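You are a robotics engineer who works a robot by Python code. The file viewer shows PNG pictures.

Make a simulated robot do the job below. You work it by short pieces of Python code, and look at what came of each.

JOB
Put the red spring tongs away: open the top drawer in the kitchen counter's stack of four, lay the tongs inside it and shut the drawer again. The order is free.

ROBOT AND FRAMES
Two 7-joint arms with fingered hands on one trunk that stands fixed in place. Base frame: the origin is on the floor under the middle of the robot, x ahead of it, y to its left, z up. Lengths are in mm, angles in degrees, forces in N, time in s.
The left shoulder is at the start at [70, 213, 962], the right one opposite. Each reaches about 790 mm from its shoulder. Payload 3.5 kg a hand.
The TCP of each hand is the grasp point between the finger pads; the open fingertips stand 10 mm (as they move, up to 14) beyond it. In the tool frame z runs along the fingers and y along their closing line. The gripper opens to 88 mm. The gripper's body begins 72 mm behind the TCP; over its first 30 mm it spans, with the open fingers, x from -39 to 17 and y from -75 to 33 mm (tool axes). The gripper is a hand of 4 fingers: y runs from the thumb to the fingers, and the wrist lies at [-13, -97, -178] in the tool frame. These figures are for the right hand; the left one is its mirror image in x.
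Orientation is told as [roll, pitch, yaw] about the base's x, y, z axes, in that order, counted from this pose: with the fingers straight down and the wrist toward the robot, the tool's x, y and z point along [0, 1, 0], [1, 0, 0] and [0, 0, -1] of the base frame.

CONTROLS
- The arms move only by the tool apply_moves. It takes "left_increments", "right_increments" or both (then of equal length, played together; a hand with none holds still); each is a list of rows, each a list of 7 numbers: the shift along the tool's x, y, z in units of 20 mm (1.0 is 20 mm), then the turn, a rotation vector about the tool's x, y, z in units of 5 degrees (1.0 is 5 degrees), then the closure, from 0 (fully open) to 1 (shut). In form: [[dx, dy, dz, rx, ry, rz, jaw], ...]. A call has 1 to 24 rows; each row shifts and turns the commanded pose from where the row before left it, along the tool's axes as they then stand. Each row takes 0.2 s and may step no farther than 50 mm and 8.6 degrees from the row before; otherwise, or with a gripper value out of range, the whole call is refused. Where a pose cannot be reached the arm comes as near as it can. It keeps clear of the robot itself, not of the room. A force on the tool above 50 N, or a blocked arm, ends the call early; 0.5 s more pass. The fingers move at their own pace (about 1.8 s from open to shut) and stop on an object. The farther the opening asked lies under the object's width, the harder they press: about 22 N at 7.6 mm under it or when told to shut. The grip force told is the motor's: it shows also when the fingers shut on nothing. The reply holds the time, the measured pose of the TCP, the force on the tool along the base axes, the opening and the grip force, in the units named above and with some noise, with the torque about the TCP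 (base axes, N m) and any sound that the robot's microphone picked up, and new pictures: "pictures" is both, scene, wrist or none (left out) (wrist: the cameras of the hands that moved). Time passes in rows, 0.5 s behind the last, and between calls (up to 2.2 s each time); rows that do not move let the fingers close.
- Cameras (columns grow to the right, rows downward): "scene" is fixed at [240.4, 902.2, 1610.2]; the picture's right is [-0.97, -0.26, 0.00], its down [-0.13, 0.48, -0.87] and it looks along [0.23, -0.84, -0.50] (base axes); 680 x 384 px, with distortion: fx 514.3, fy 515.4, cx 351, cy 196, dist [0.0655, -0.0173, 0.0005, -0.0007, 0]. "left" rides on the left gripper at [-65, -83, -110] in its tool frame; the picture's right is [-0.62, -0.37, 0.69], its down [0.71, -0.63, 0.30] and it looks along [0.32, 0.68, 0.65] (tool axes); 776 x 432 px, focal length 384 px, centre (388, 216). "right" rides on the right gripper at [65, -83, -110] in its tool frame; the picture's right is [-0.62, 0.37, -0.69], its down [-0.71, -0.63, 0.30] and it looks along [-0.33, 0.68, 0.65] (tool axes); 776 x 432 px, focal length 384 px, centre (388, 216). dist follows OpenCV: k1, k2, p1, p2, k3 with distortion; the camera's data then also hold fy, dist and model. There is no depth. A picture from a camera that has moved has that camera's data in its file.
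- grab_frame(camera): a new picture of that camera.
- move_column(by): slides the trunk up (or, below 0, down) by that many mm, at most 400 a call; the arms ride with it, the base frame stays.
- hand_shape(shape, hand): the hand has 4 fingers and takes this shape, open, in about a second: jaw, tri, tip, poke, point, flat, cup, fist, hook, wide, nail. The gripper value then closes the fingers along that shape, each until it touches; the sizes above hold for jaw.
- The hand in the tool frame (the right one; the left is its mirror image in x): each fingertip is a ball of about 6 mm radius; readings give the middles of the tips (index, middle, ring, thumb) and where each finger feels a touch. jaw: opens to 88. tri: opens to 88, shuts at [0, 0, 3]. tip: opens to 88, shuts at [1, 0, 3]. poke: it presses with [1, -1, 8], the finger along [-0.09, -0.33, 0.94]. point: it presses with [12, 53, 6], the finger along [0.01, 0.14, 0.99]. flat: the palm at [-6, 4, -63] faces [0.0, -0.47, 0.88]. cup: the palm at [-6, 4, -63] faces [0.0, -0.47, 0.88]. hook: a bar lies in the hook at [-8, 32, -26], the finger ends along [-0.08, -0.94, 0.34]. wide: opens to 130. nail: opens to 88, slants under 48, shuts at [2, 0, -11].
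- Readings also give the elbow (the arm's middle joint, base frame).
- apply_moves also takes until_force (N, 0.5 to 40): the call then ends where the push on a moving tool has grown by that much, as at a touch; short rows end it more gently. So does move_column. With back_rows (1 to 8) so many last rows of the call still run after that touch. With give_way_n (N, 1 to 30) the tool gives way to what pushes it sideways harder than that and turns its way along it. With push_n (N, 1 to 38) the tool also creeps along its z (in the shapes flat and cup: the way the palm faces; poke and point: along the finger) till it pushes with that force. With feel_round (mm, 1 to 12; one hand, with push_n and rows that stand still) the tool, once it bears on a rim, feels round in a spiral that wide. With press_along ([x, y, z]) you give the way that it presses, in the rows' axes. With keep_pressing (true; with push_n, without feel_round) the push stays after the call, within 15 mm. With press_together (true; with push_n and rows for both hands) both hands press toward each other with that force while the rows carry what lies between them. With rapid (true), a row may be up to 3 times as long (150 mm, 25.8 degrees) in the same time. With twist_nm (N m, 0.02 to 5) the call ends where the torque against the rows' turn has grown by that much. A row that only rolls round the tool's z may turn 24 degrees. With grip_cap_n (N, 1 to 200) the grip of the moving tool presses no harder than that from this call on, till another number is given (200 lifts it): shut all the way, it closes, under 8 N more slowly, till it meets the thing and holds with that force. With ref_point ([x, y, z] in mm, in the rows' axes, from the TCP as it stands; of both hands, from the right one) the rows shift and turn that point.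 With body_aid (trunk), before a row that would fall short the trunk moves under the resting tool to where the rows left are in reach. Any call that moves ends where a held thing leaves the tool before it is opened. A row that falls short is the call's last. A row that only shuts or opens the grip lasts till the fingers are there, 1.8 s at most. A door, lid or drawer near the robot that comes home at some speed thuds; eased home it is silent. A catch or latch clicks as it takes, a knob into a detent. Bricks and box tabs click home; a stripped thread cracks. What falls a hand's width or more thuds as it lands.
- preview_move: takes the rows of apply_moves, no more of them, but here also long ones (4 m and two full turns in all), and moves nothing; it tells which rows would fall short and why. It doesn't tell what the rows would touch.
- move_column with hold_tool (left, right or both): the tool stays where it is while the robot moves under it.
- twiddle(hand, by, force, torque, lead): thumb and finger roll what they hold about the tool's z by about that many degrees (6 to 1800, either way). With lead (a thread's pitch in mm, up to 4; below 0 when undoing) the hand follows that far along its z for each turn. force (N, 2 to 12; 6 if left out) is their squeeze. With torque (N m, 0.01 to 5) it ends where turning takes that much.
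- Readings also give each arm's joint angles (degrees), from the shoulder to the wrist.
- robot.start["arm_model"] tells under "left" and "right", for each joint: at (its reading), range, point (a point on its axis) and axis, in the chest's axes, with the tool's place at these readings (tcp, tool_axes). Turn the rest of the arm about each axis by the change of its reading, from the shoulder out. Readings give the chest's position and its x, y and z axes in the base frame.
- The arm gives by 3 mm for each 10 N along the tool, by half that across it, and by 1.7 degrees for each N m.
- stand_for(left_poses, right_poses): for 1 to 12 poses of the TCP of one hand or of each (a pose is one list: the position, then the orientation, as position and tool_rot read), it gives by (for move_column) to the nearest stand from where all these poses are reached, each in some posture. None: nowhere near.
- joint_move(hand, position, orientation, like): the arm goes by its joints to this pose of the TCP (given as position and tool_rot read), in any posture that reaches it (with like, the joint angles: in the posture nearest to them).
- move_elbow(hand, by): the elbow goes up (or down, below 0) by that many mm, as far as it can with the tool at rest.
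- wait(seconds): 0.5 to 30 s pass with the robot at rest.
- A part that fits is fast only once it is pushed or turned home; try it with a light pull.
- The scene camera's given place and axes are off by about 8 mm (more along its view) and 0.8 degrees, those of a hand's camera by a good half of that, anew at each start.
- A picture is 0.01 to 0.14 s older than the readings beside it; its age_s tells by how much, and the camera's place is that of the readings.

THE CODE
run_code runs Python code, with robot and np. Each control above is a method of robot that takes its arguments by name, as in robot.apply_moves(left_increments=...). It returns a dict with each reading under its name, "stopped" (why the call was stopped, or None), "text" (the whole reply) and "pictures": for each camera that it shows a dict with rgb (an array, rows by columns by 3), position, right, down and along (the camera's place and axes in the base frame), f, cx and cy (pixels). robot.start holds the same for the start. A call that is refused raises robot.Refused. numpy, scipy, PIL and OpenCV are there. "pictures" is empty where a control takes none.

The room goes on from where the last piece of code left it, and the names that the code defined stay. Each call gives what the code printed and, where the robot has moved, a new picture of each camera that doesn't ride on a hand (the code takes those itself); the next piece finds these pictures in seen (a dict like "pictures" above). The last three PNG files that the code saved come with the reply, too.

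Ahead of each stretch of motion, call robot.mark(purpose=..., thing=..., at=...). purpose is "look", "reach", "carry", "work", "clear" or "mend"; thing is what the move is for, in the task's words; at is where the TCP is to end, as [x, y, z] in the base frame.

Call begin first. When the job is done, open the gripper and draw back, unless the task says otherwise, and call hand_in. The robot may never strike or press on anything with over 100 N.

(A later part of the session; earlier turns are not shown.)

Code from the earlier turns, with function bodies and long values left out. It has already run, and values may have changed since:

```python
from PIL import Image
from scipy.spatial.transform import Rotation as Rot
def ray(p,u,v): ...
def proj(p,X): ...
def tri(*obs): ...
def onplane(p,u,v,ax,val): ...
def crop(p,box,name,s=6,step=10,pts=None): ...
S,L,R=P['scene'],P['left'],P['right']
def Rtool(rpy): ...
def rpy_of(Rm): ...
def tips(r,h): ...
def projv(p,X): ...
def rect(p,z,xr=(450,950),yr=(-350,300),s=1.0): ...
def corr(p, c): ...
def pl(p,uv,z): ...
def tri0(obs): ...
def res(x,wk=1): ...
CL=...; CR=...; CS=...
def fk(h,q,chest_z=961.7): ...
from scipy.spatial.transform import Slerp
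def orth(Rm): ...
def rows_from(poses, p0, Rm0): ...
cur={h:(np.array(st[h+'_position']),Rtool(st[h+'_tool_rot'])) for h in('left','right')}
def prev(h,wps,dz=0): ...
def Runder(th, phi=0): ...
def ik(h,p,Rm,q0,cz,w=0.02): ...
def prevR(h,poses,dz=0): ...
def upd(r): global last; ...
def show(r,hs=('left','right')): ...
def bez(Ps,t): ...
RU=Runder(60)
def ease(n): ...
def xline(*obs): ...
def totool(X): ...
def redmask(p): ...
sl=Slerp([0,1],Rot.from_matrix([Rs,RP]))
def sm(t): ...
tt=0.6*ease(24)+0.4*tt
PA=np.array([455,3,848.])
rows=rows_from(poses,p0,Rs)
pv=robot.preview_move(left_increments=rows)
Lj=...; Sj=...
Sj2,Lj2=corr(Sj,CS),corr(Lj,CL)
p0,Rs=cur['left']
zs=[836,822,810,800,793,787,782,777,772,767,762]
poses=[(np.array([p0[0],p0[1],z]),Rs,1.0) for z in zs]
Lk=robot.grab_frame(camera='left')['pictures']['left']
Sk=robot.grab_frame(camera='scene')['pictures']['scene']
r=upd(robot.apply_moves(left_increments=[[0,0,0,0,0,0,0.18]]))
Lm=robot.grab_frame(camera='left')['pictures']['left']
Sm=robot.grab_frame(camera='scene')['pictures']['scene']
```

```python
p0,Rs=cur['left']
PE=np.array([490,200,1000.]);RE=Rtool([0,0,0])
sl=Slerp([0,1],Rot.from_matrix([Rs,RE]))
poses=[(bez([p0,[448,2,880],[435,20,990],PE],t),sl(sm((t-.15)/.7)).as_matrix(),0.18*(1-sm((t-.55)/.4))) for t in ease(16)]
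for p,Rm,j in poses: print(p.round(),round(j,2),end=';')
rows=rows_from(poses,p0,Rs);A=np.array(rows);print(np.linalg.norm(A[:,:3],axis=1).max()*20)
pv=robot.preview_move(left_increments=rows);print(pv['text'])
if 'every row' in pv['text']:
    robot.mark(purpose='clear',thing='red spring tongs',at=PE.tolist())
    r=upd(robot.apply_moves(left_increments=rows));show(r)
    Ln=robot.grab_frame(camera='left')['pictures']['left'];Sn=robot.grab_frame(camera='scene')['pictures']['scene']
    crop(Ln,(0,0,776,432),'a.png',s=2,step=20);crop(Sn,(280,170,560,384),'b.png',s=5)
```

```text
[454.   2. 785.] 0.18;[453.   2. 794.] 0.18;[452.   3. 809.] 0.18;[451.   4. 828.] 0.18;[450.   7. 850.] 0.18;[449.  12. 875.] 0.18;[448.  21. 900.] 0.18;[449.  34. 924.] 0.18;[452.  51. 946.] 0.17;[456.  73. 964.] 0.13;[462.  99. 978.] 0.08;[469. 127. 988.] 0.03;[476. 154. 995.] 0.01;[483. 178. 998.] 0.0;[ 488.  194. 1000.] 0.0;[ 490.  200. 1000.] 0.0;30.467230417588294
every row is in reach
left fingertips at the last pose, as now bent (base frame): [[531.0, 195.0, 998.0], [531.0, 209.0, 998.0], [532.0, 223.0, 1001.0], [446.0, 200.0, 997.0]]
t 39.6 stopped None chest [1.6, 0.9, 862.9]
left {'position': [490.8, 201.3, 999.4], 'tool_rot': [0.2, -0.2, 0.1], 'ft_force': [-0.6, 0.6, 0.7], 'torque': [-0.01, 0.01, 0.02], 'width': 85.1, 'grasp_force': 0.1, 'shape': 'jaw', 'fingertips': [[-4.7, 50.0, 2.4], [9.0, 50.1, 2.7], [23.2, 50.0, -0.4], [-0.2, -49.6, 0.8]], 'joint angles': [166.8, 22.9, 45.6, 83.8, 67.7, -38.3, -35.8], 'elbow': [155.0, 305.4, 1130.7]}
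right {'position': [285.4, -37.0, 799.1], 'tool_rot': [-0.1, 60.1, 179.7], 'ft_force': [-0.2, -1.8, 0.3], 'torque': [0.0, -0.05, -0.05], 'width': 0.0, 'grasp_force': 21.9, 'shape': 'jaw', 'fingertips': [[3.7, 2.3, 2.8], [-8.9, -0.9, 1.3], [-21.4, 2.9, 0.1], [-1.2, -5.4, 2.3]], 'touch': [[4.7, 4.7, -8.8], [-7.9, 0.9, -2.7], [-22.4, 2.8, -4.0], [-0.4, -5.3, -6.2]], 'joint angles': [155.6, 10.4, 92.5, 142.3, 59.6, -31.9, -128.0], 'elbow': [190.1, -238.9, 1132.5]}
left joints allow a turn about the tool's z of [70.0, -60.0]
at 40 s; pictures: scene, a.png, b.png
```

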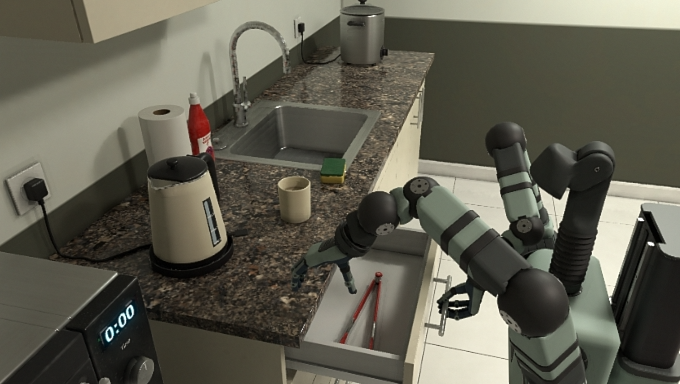

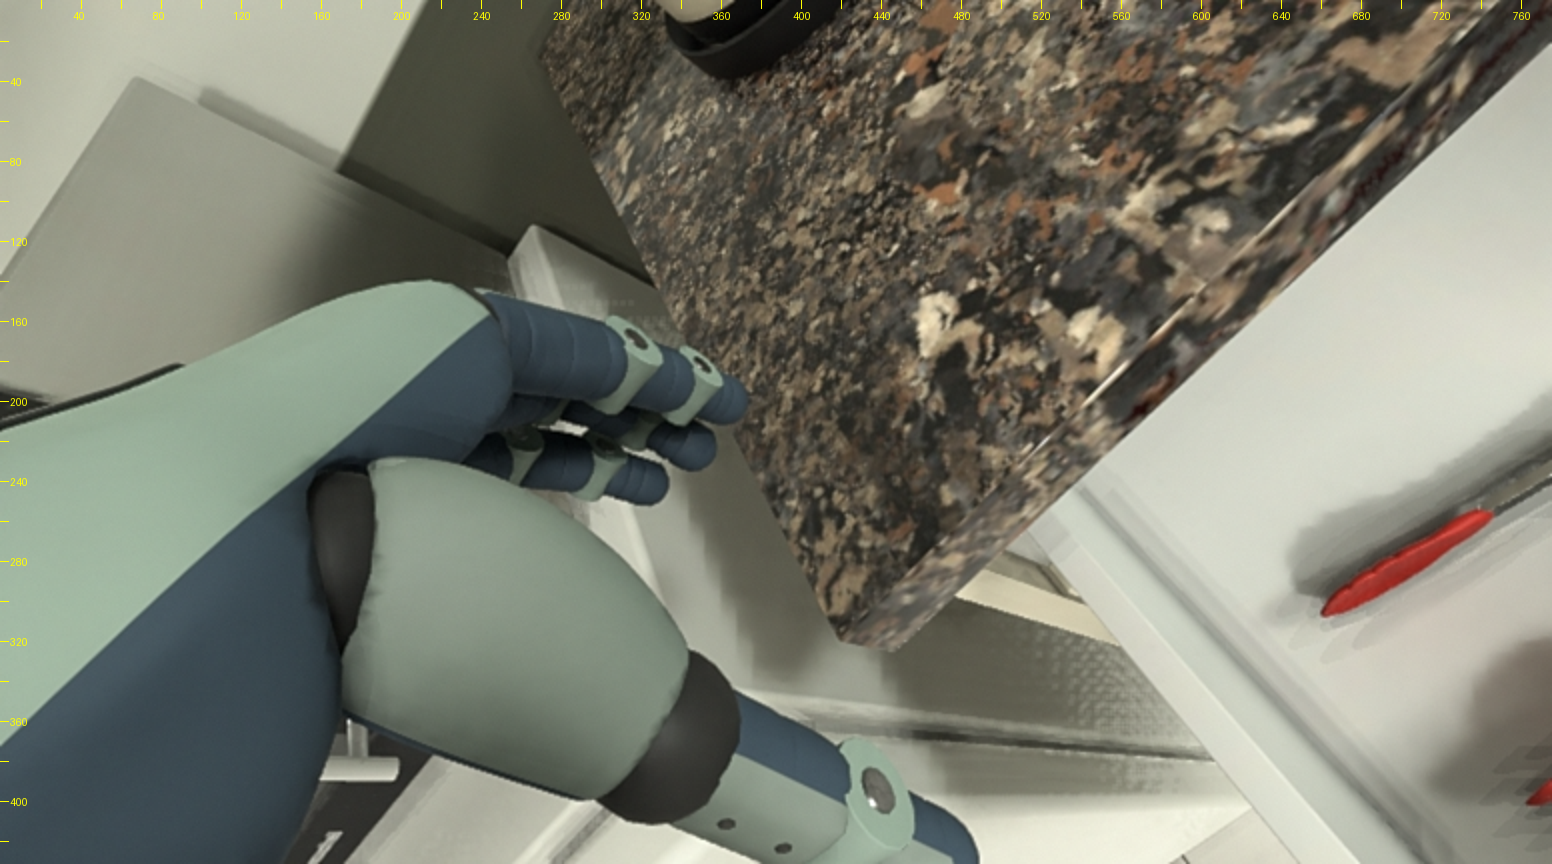

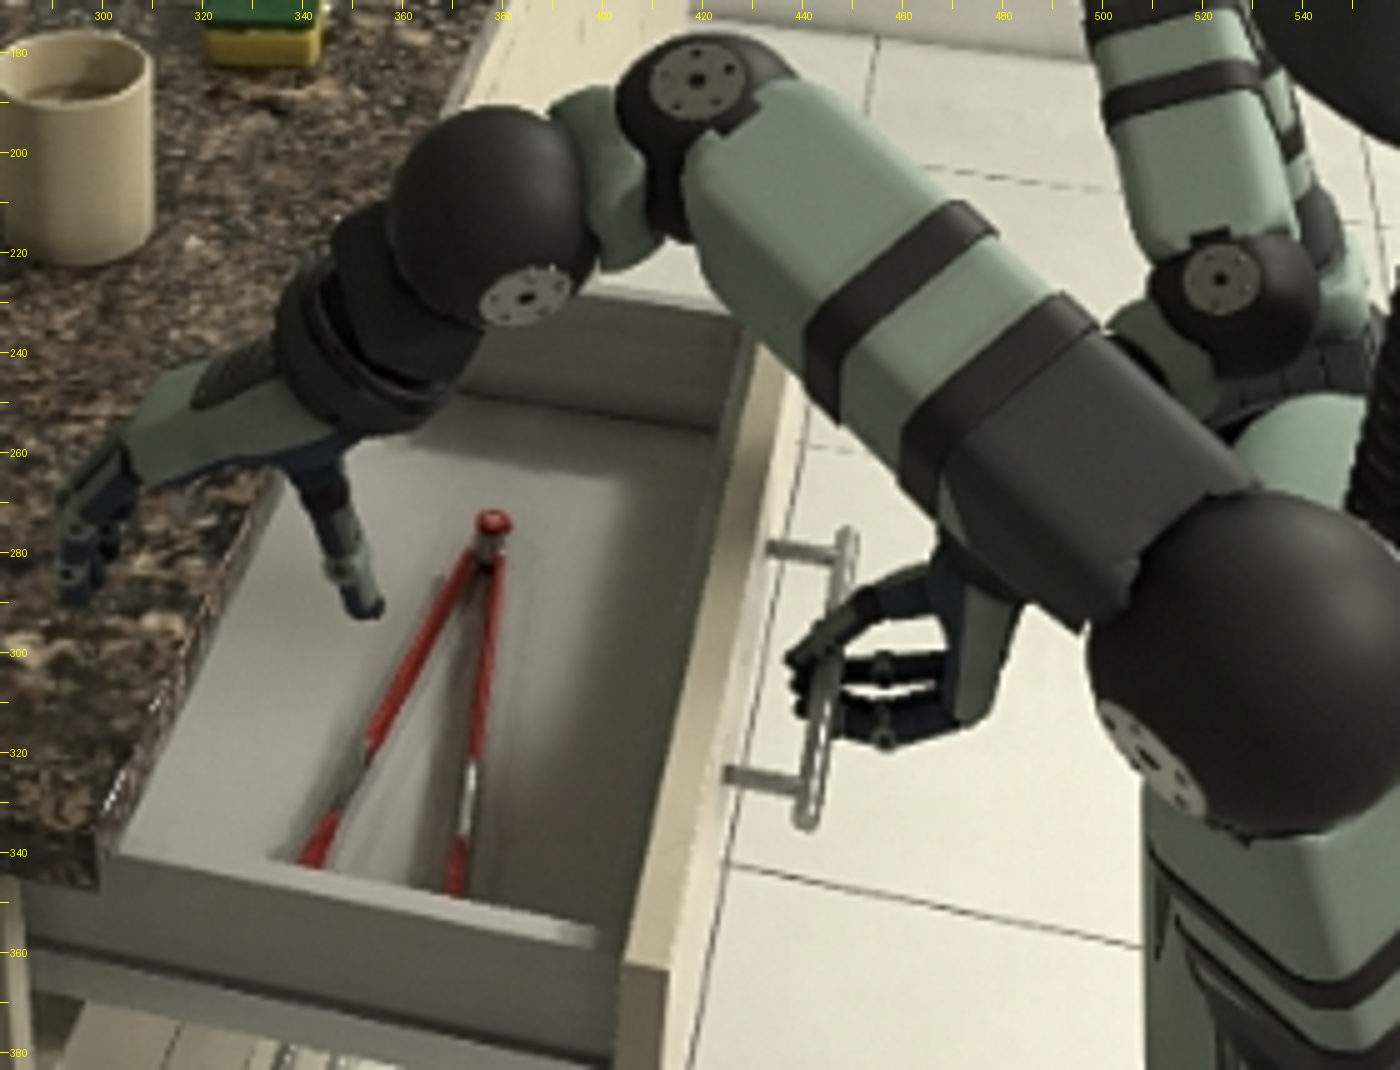

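```python
p0=cur['right'][0]
poses=[(p0+np.array([232,0,0])*t,RU,1.0) for t in ease(20)]
rows=rows_from(poses,p0,RU)
pv=robot.preview_move(right_increments=rows+[[*(RU.T@np.array([25,0,0])/20),0,0,0,1]]);print(pv['text'])
if 'every row' in pv['text']:
    robot.mark(purpose='work',thing='top drawer (push shut)',at=[537,-37,800])
    r=upd(robot.apply_moves(right_increments=rows));show(r,['right'])
    if r['stopped'] is None:
        st_=(RU.T@np.array([3,0,0])/20).tolist()
        r=upd(robot.apply_moves(right_increments=[st_+[0,0,0,1.0]]*10,until_force=8));show(r,['right'])
    Ro=robot.grab_frame(camera='right')['pictures']['right'];So=robot.grab_frame(camera='scene')['pictures']['scene']
    crop(corr(Ro,CR),(0,0,776,432),'a.png',s=2,step=20,pts=[[530.5,y,805] for y in range(-133,65,22)]);crop(So,(190,210,400,384),'b.png',s=6)
```

```text
every row is in reach
right fingertips at the last pose, as now bent (base frame): [[544.0, -41.0, 796.0], [545.0, -28.0, 800.0], [541.0, -15.0, 798.0], [547.0, -37.0, 805.0]]
t 43.9 stopped None chest [3.4, 1.1, 860.9]
right {'position': [516.5, -35.7, 798.7], 'tool_rot': [-0.1, 59.9, 179.8], 'ft_force': [-3.6, 0.2, -1.5], 'torque': [0.05, -0.12, -0.05], 'width': 0.0, 'grasp_force': 22.4, 'shape': 'jaw', 'fingertips': [[4.8, 2.9, 3.7], [-8.5, -1.6, 0.8], [-22.8, 2.6, 0.3], [0.7, -3.6, 1.3]], 'touch': [[5.6, 6.5, -10.6], None, [-23.8, 4.4, -8.0], [0.9, -2.3, -5.6]], 'joint angles': [146.8, 3.4, 53.2, 102.2, 49.9, -26.2, -172.7], 'elbow': [246.8, -209.7, 1098.7]}
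right joints allow a turn about the tool's z of [130.0, -10.0]
t 46.9 stopped stopped in row 10 (right hand): the force on the tool changed by as much as was asked; the commanded pose now lies on the row's line, as far along as the tool got chest [2.3, 0.4, 861.9]
right {'position': [543.3, -36.3, 797.1], 'tool_rot': [-0.2, 60.2, 179.8], 'ft_force': [-2.5, 2.0, -0.8], 'torque': [0.07, -0.08, -0.05], 'width': 0.0, 'grasp_force': 22.2, 'shape': 'jaw', 'fingertips': [[6.1, 3.9, 4.0], [-8.4, -1.4, 1.4], [-23.2, 0.5, -0.7], [1.0, -2.0, -0.1]], 'touch': [[6.7, 6.1, -14.5], None, None, [0.6, -4.8, -15.9]], 'joint angles': [148.4, -1.7, 43.8, 97.0, 39.5, -29.9, -172.2], 'elbow': [242.4, -185.3, 1104.0]}
right joints allow a turn about the tool's z of [140.0, -10.0]
heard click
stopped in row 10 (right hand) the force on the tool changed by as much as was asked; the commanded pose now lies on the row's line, as far along as the tool got
at 47 s; pictures: scene, a.png, b.png
```

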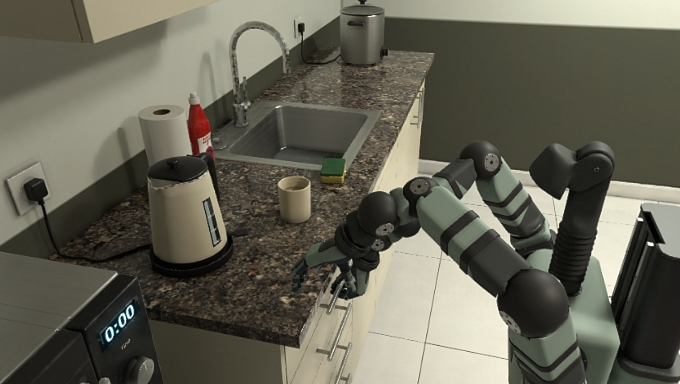

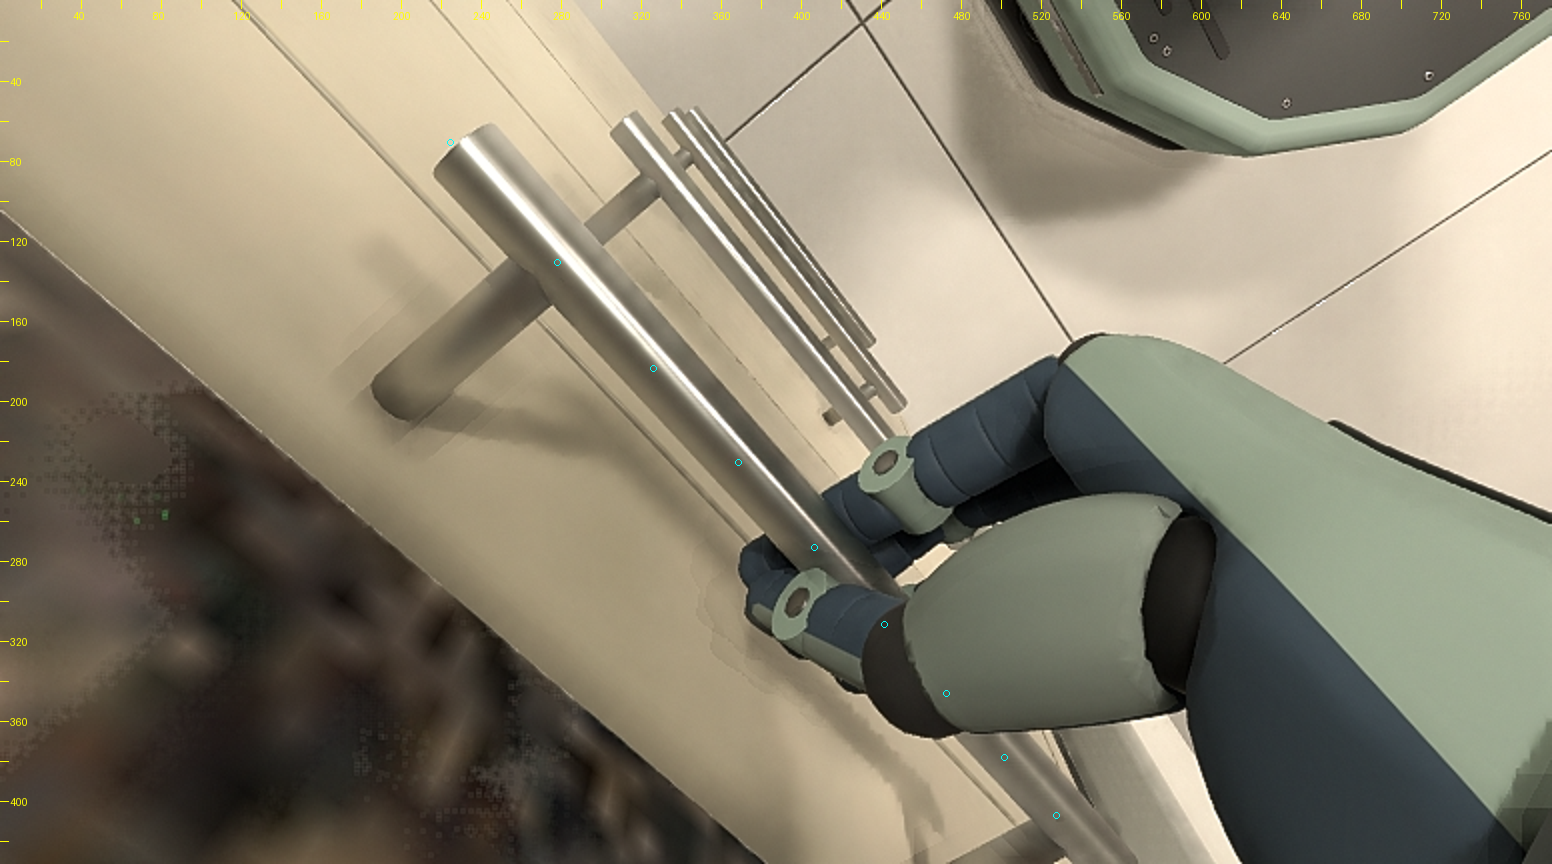

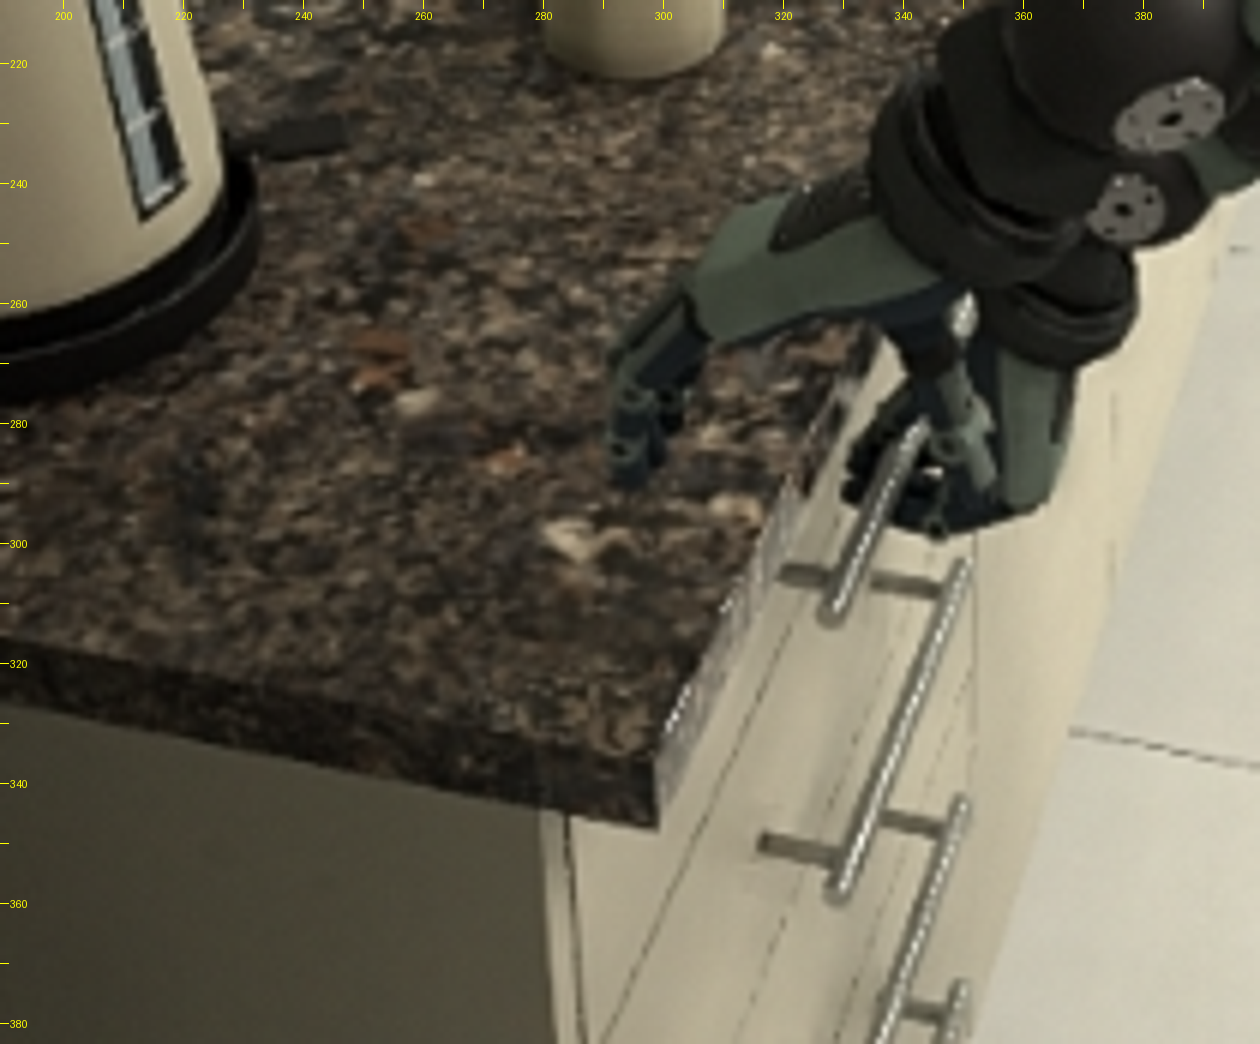

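```python
p0=cur['right'][0];zt=RU[:,2]
p1=p0-zt*4;PF=np.array([430,-45,862.])
poses=[(p1,RU,0.9),(p1,RU,0.62)]
for t in ease(10):
    p=bez([p1,p1-zt*70,PF],t)
    poses.append((p,RU,0.62*(1-sm((np.linalg.norm(p-p1)-45)/60))))
poses.append((PF,RU,0.0))
rows=rows_from(poses,p0,RU)
pv=robot.preview_move(right_increments=rows);print(pv['text'])
if 'every row' in pv['text']:
    robot.mark(purpose='clear',thing='handle of the top drawer',at=PF.tolist())
    r=upd(robot.apply_moves(right_increments=rows));show(r)
    Rp=robot.grab_frame(camera='right')['pictures']['right'];Sp=robot.grab_frame(camera='scene')['pictures']['scene']
    crop(corr(Rp,CR),(0,0,776,432),'a.png',s=2,step=20,pts=[[530.5,y,805] for y in range(-133,65,22)]);crop(Sp,(190,210,400,384),'b.png',s=6)
    d=np.abs(Sp['rgb'].astype(int)-S['rgb']).sum(2);Image.fromarray(np.clip(d*2,0,255).astype(np.uint8)).resize((1360,768)).save('c.png')
```

```text
every row is in reach
right fingertips at the last pose, as now bent (base frame): [[433.0, -51.0, 859.0], [433.0, -37.0, 866.0], [431.0, -22.0, 865.0], [432.0, -46.0, 867.0]]
t 51.0 stopped None chest [1.5, -1.0, 862.9]
left {'position': [490.5, 201.0, 999.3], 'tool_rot': [0.2, -0.2, 0.1], 'ft_force': [-0.2, -0.4, -0.9], 'torque': [-0.01, 0.0, -0.02], 'width': 85.1, 'grasp_force': 0.1, 'shape': 'jaw', 'fingertips': [[-4.7, 50.0, 2.4], [9.0, 50.1, 2.7], [23.2, 50.0, -0.4], [-0.2, -49.6, 0.8]], 'joint angles': [166.8, 22.8, 45.6, 83.9, 67.7, -38.3, -35.6], 'elbow': [155.6, 309.6, 1129.3]}
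right {'position': [430.4, -44.7, 864.7], 'tool_rot': [-0.2, 60.0, 179.7], 'ft_force': [0.1, 0.8, 0.9], 'torque': [0.0, 0.0, -0.01], 'width': 85.1, 'grasp_force': 0.0, 'shape': 'jaw', 'fingertips': [[4.6, 48.5, 1.8], [-10.1, 48.7, 2.9], [-22.7, 49.9, 1.5], [-0.2, -50.1, 1.8]], 'joint angles': [167.7, 7.2, 54.2, 115.8, 42.3, -38.1, -162.4], 'elbow': [149.8, -226.3, 1147.2]}
right joints allow a turn about the tool's z of [90.0, -10.0]
at 51 s; pictures: scene, a.png, b.png, c.png
```

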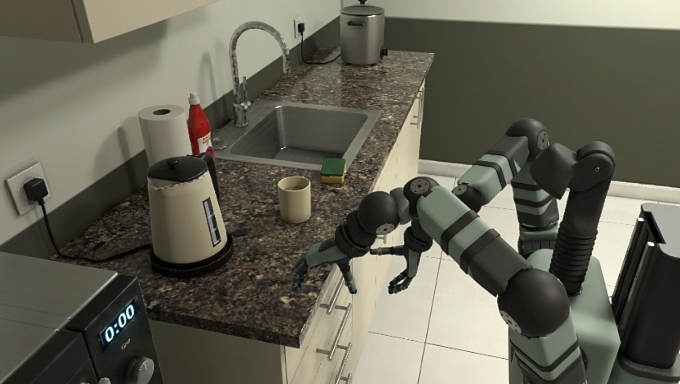

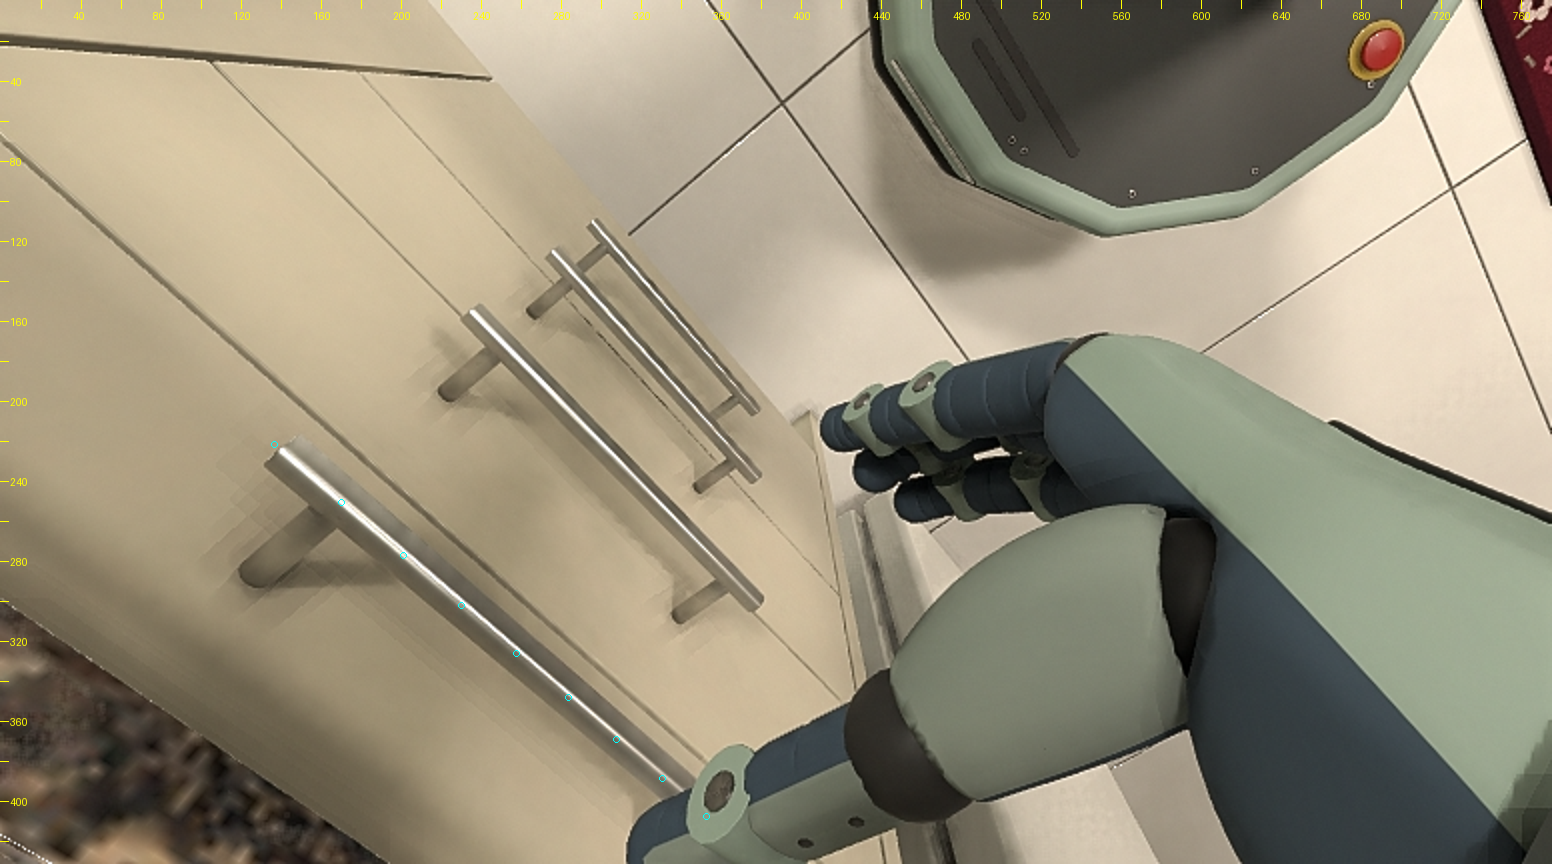

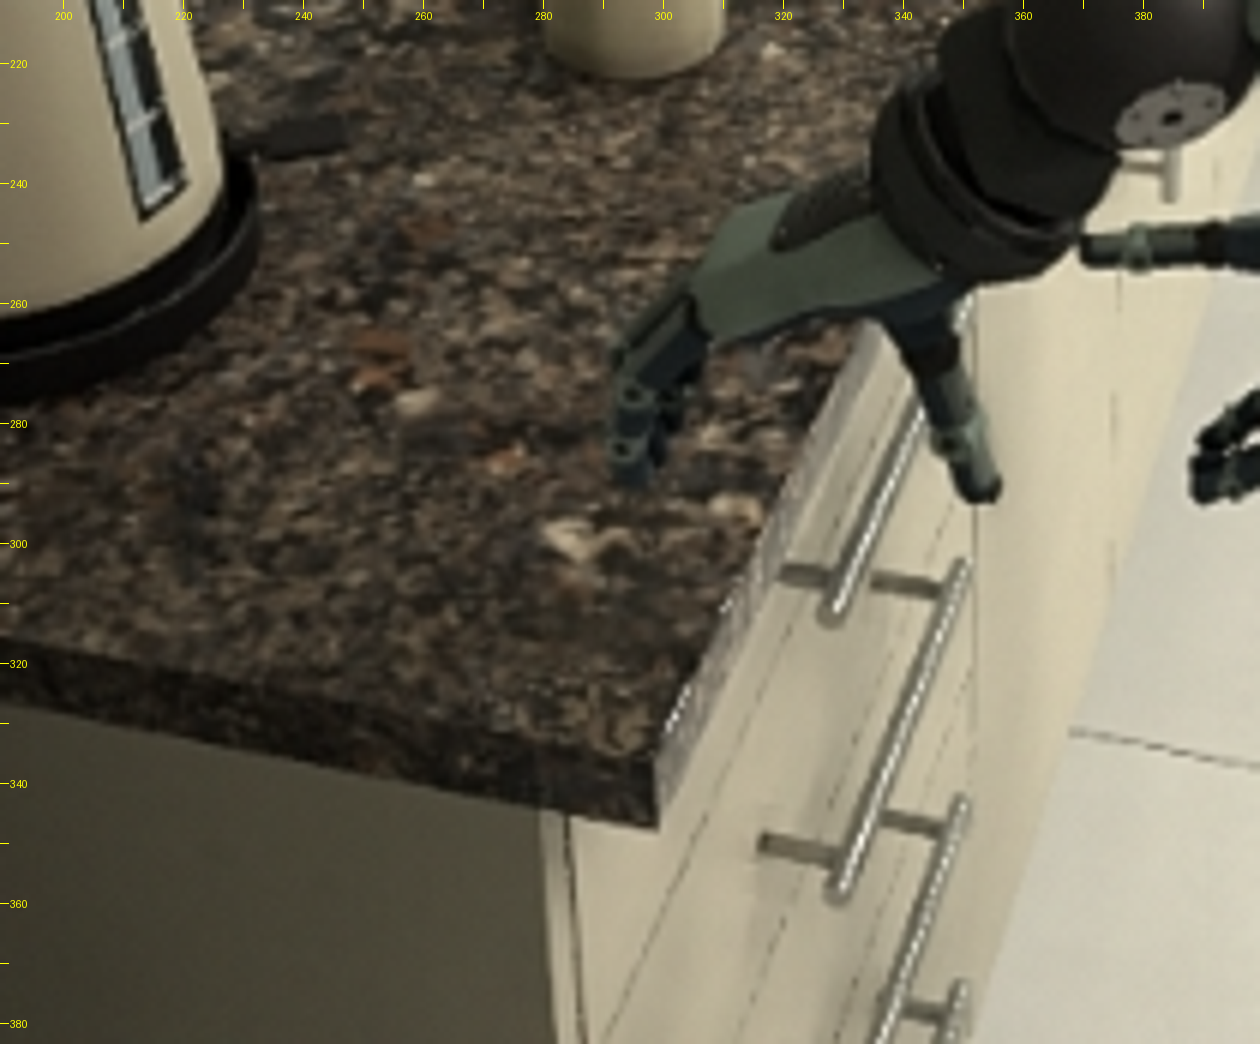

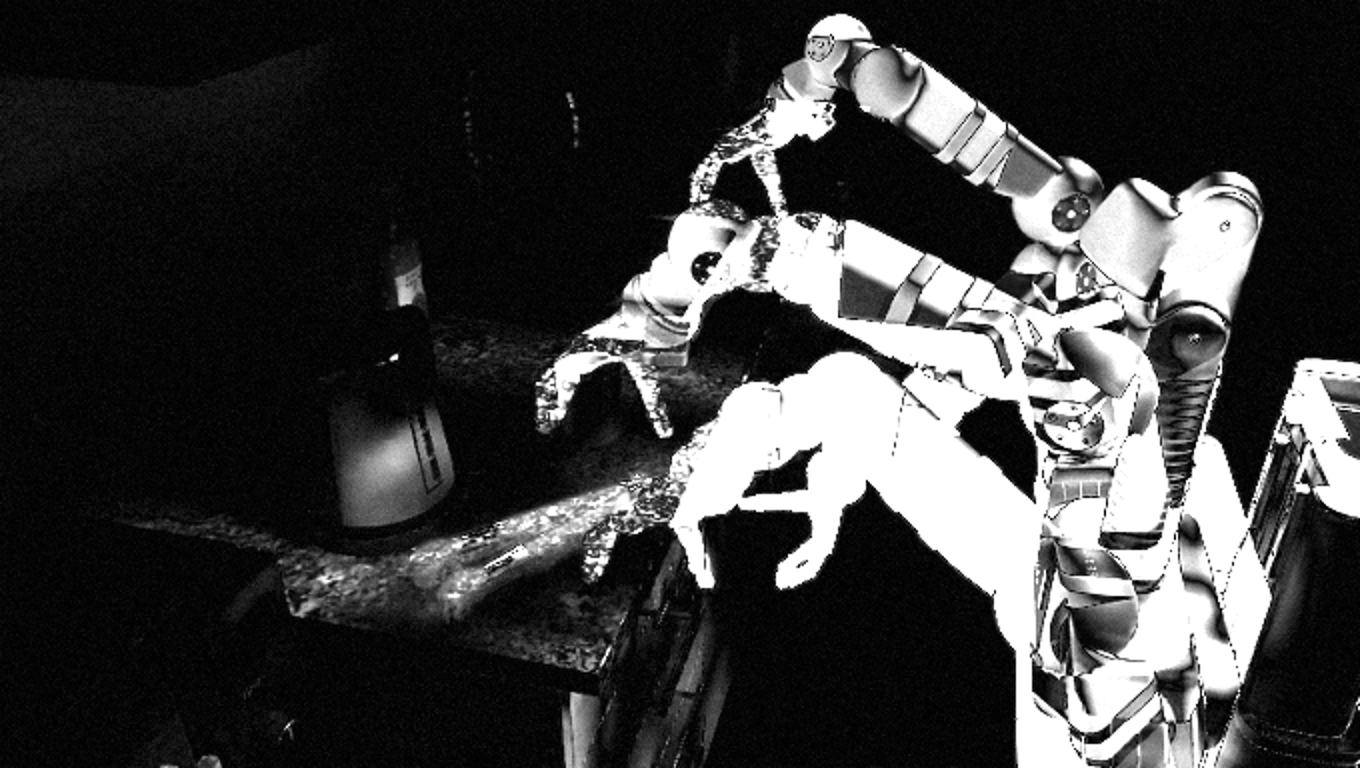

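Request:
hand_in()

```text
Handed in.
```

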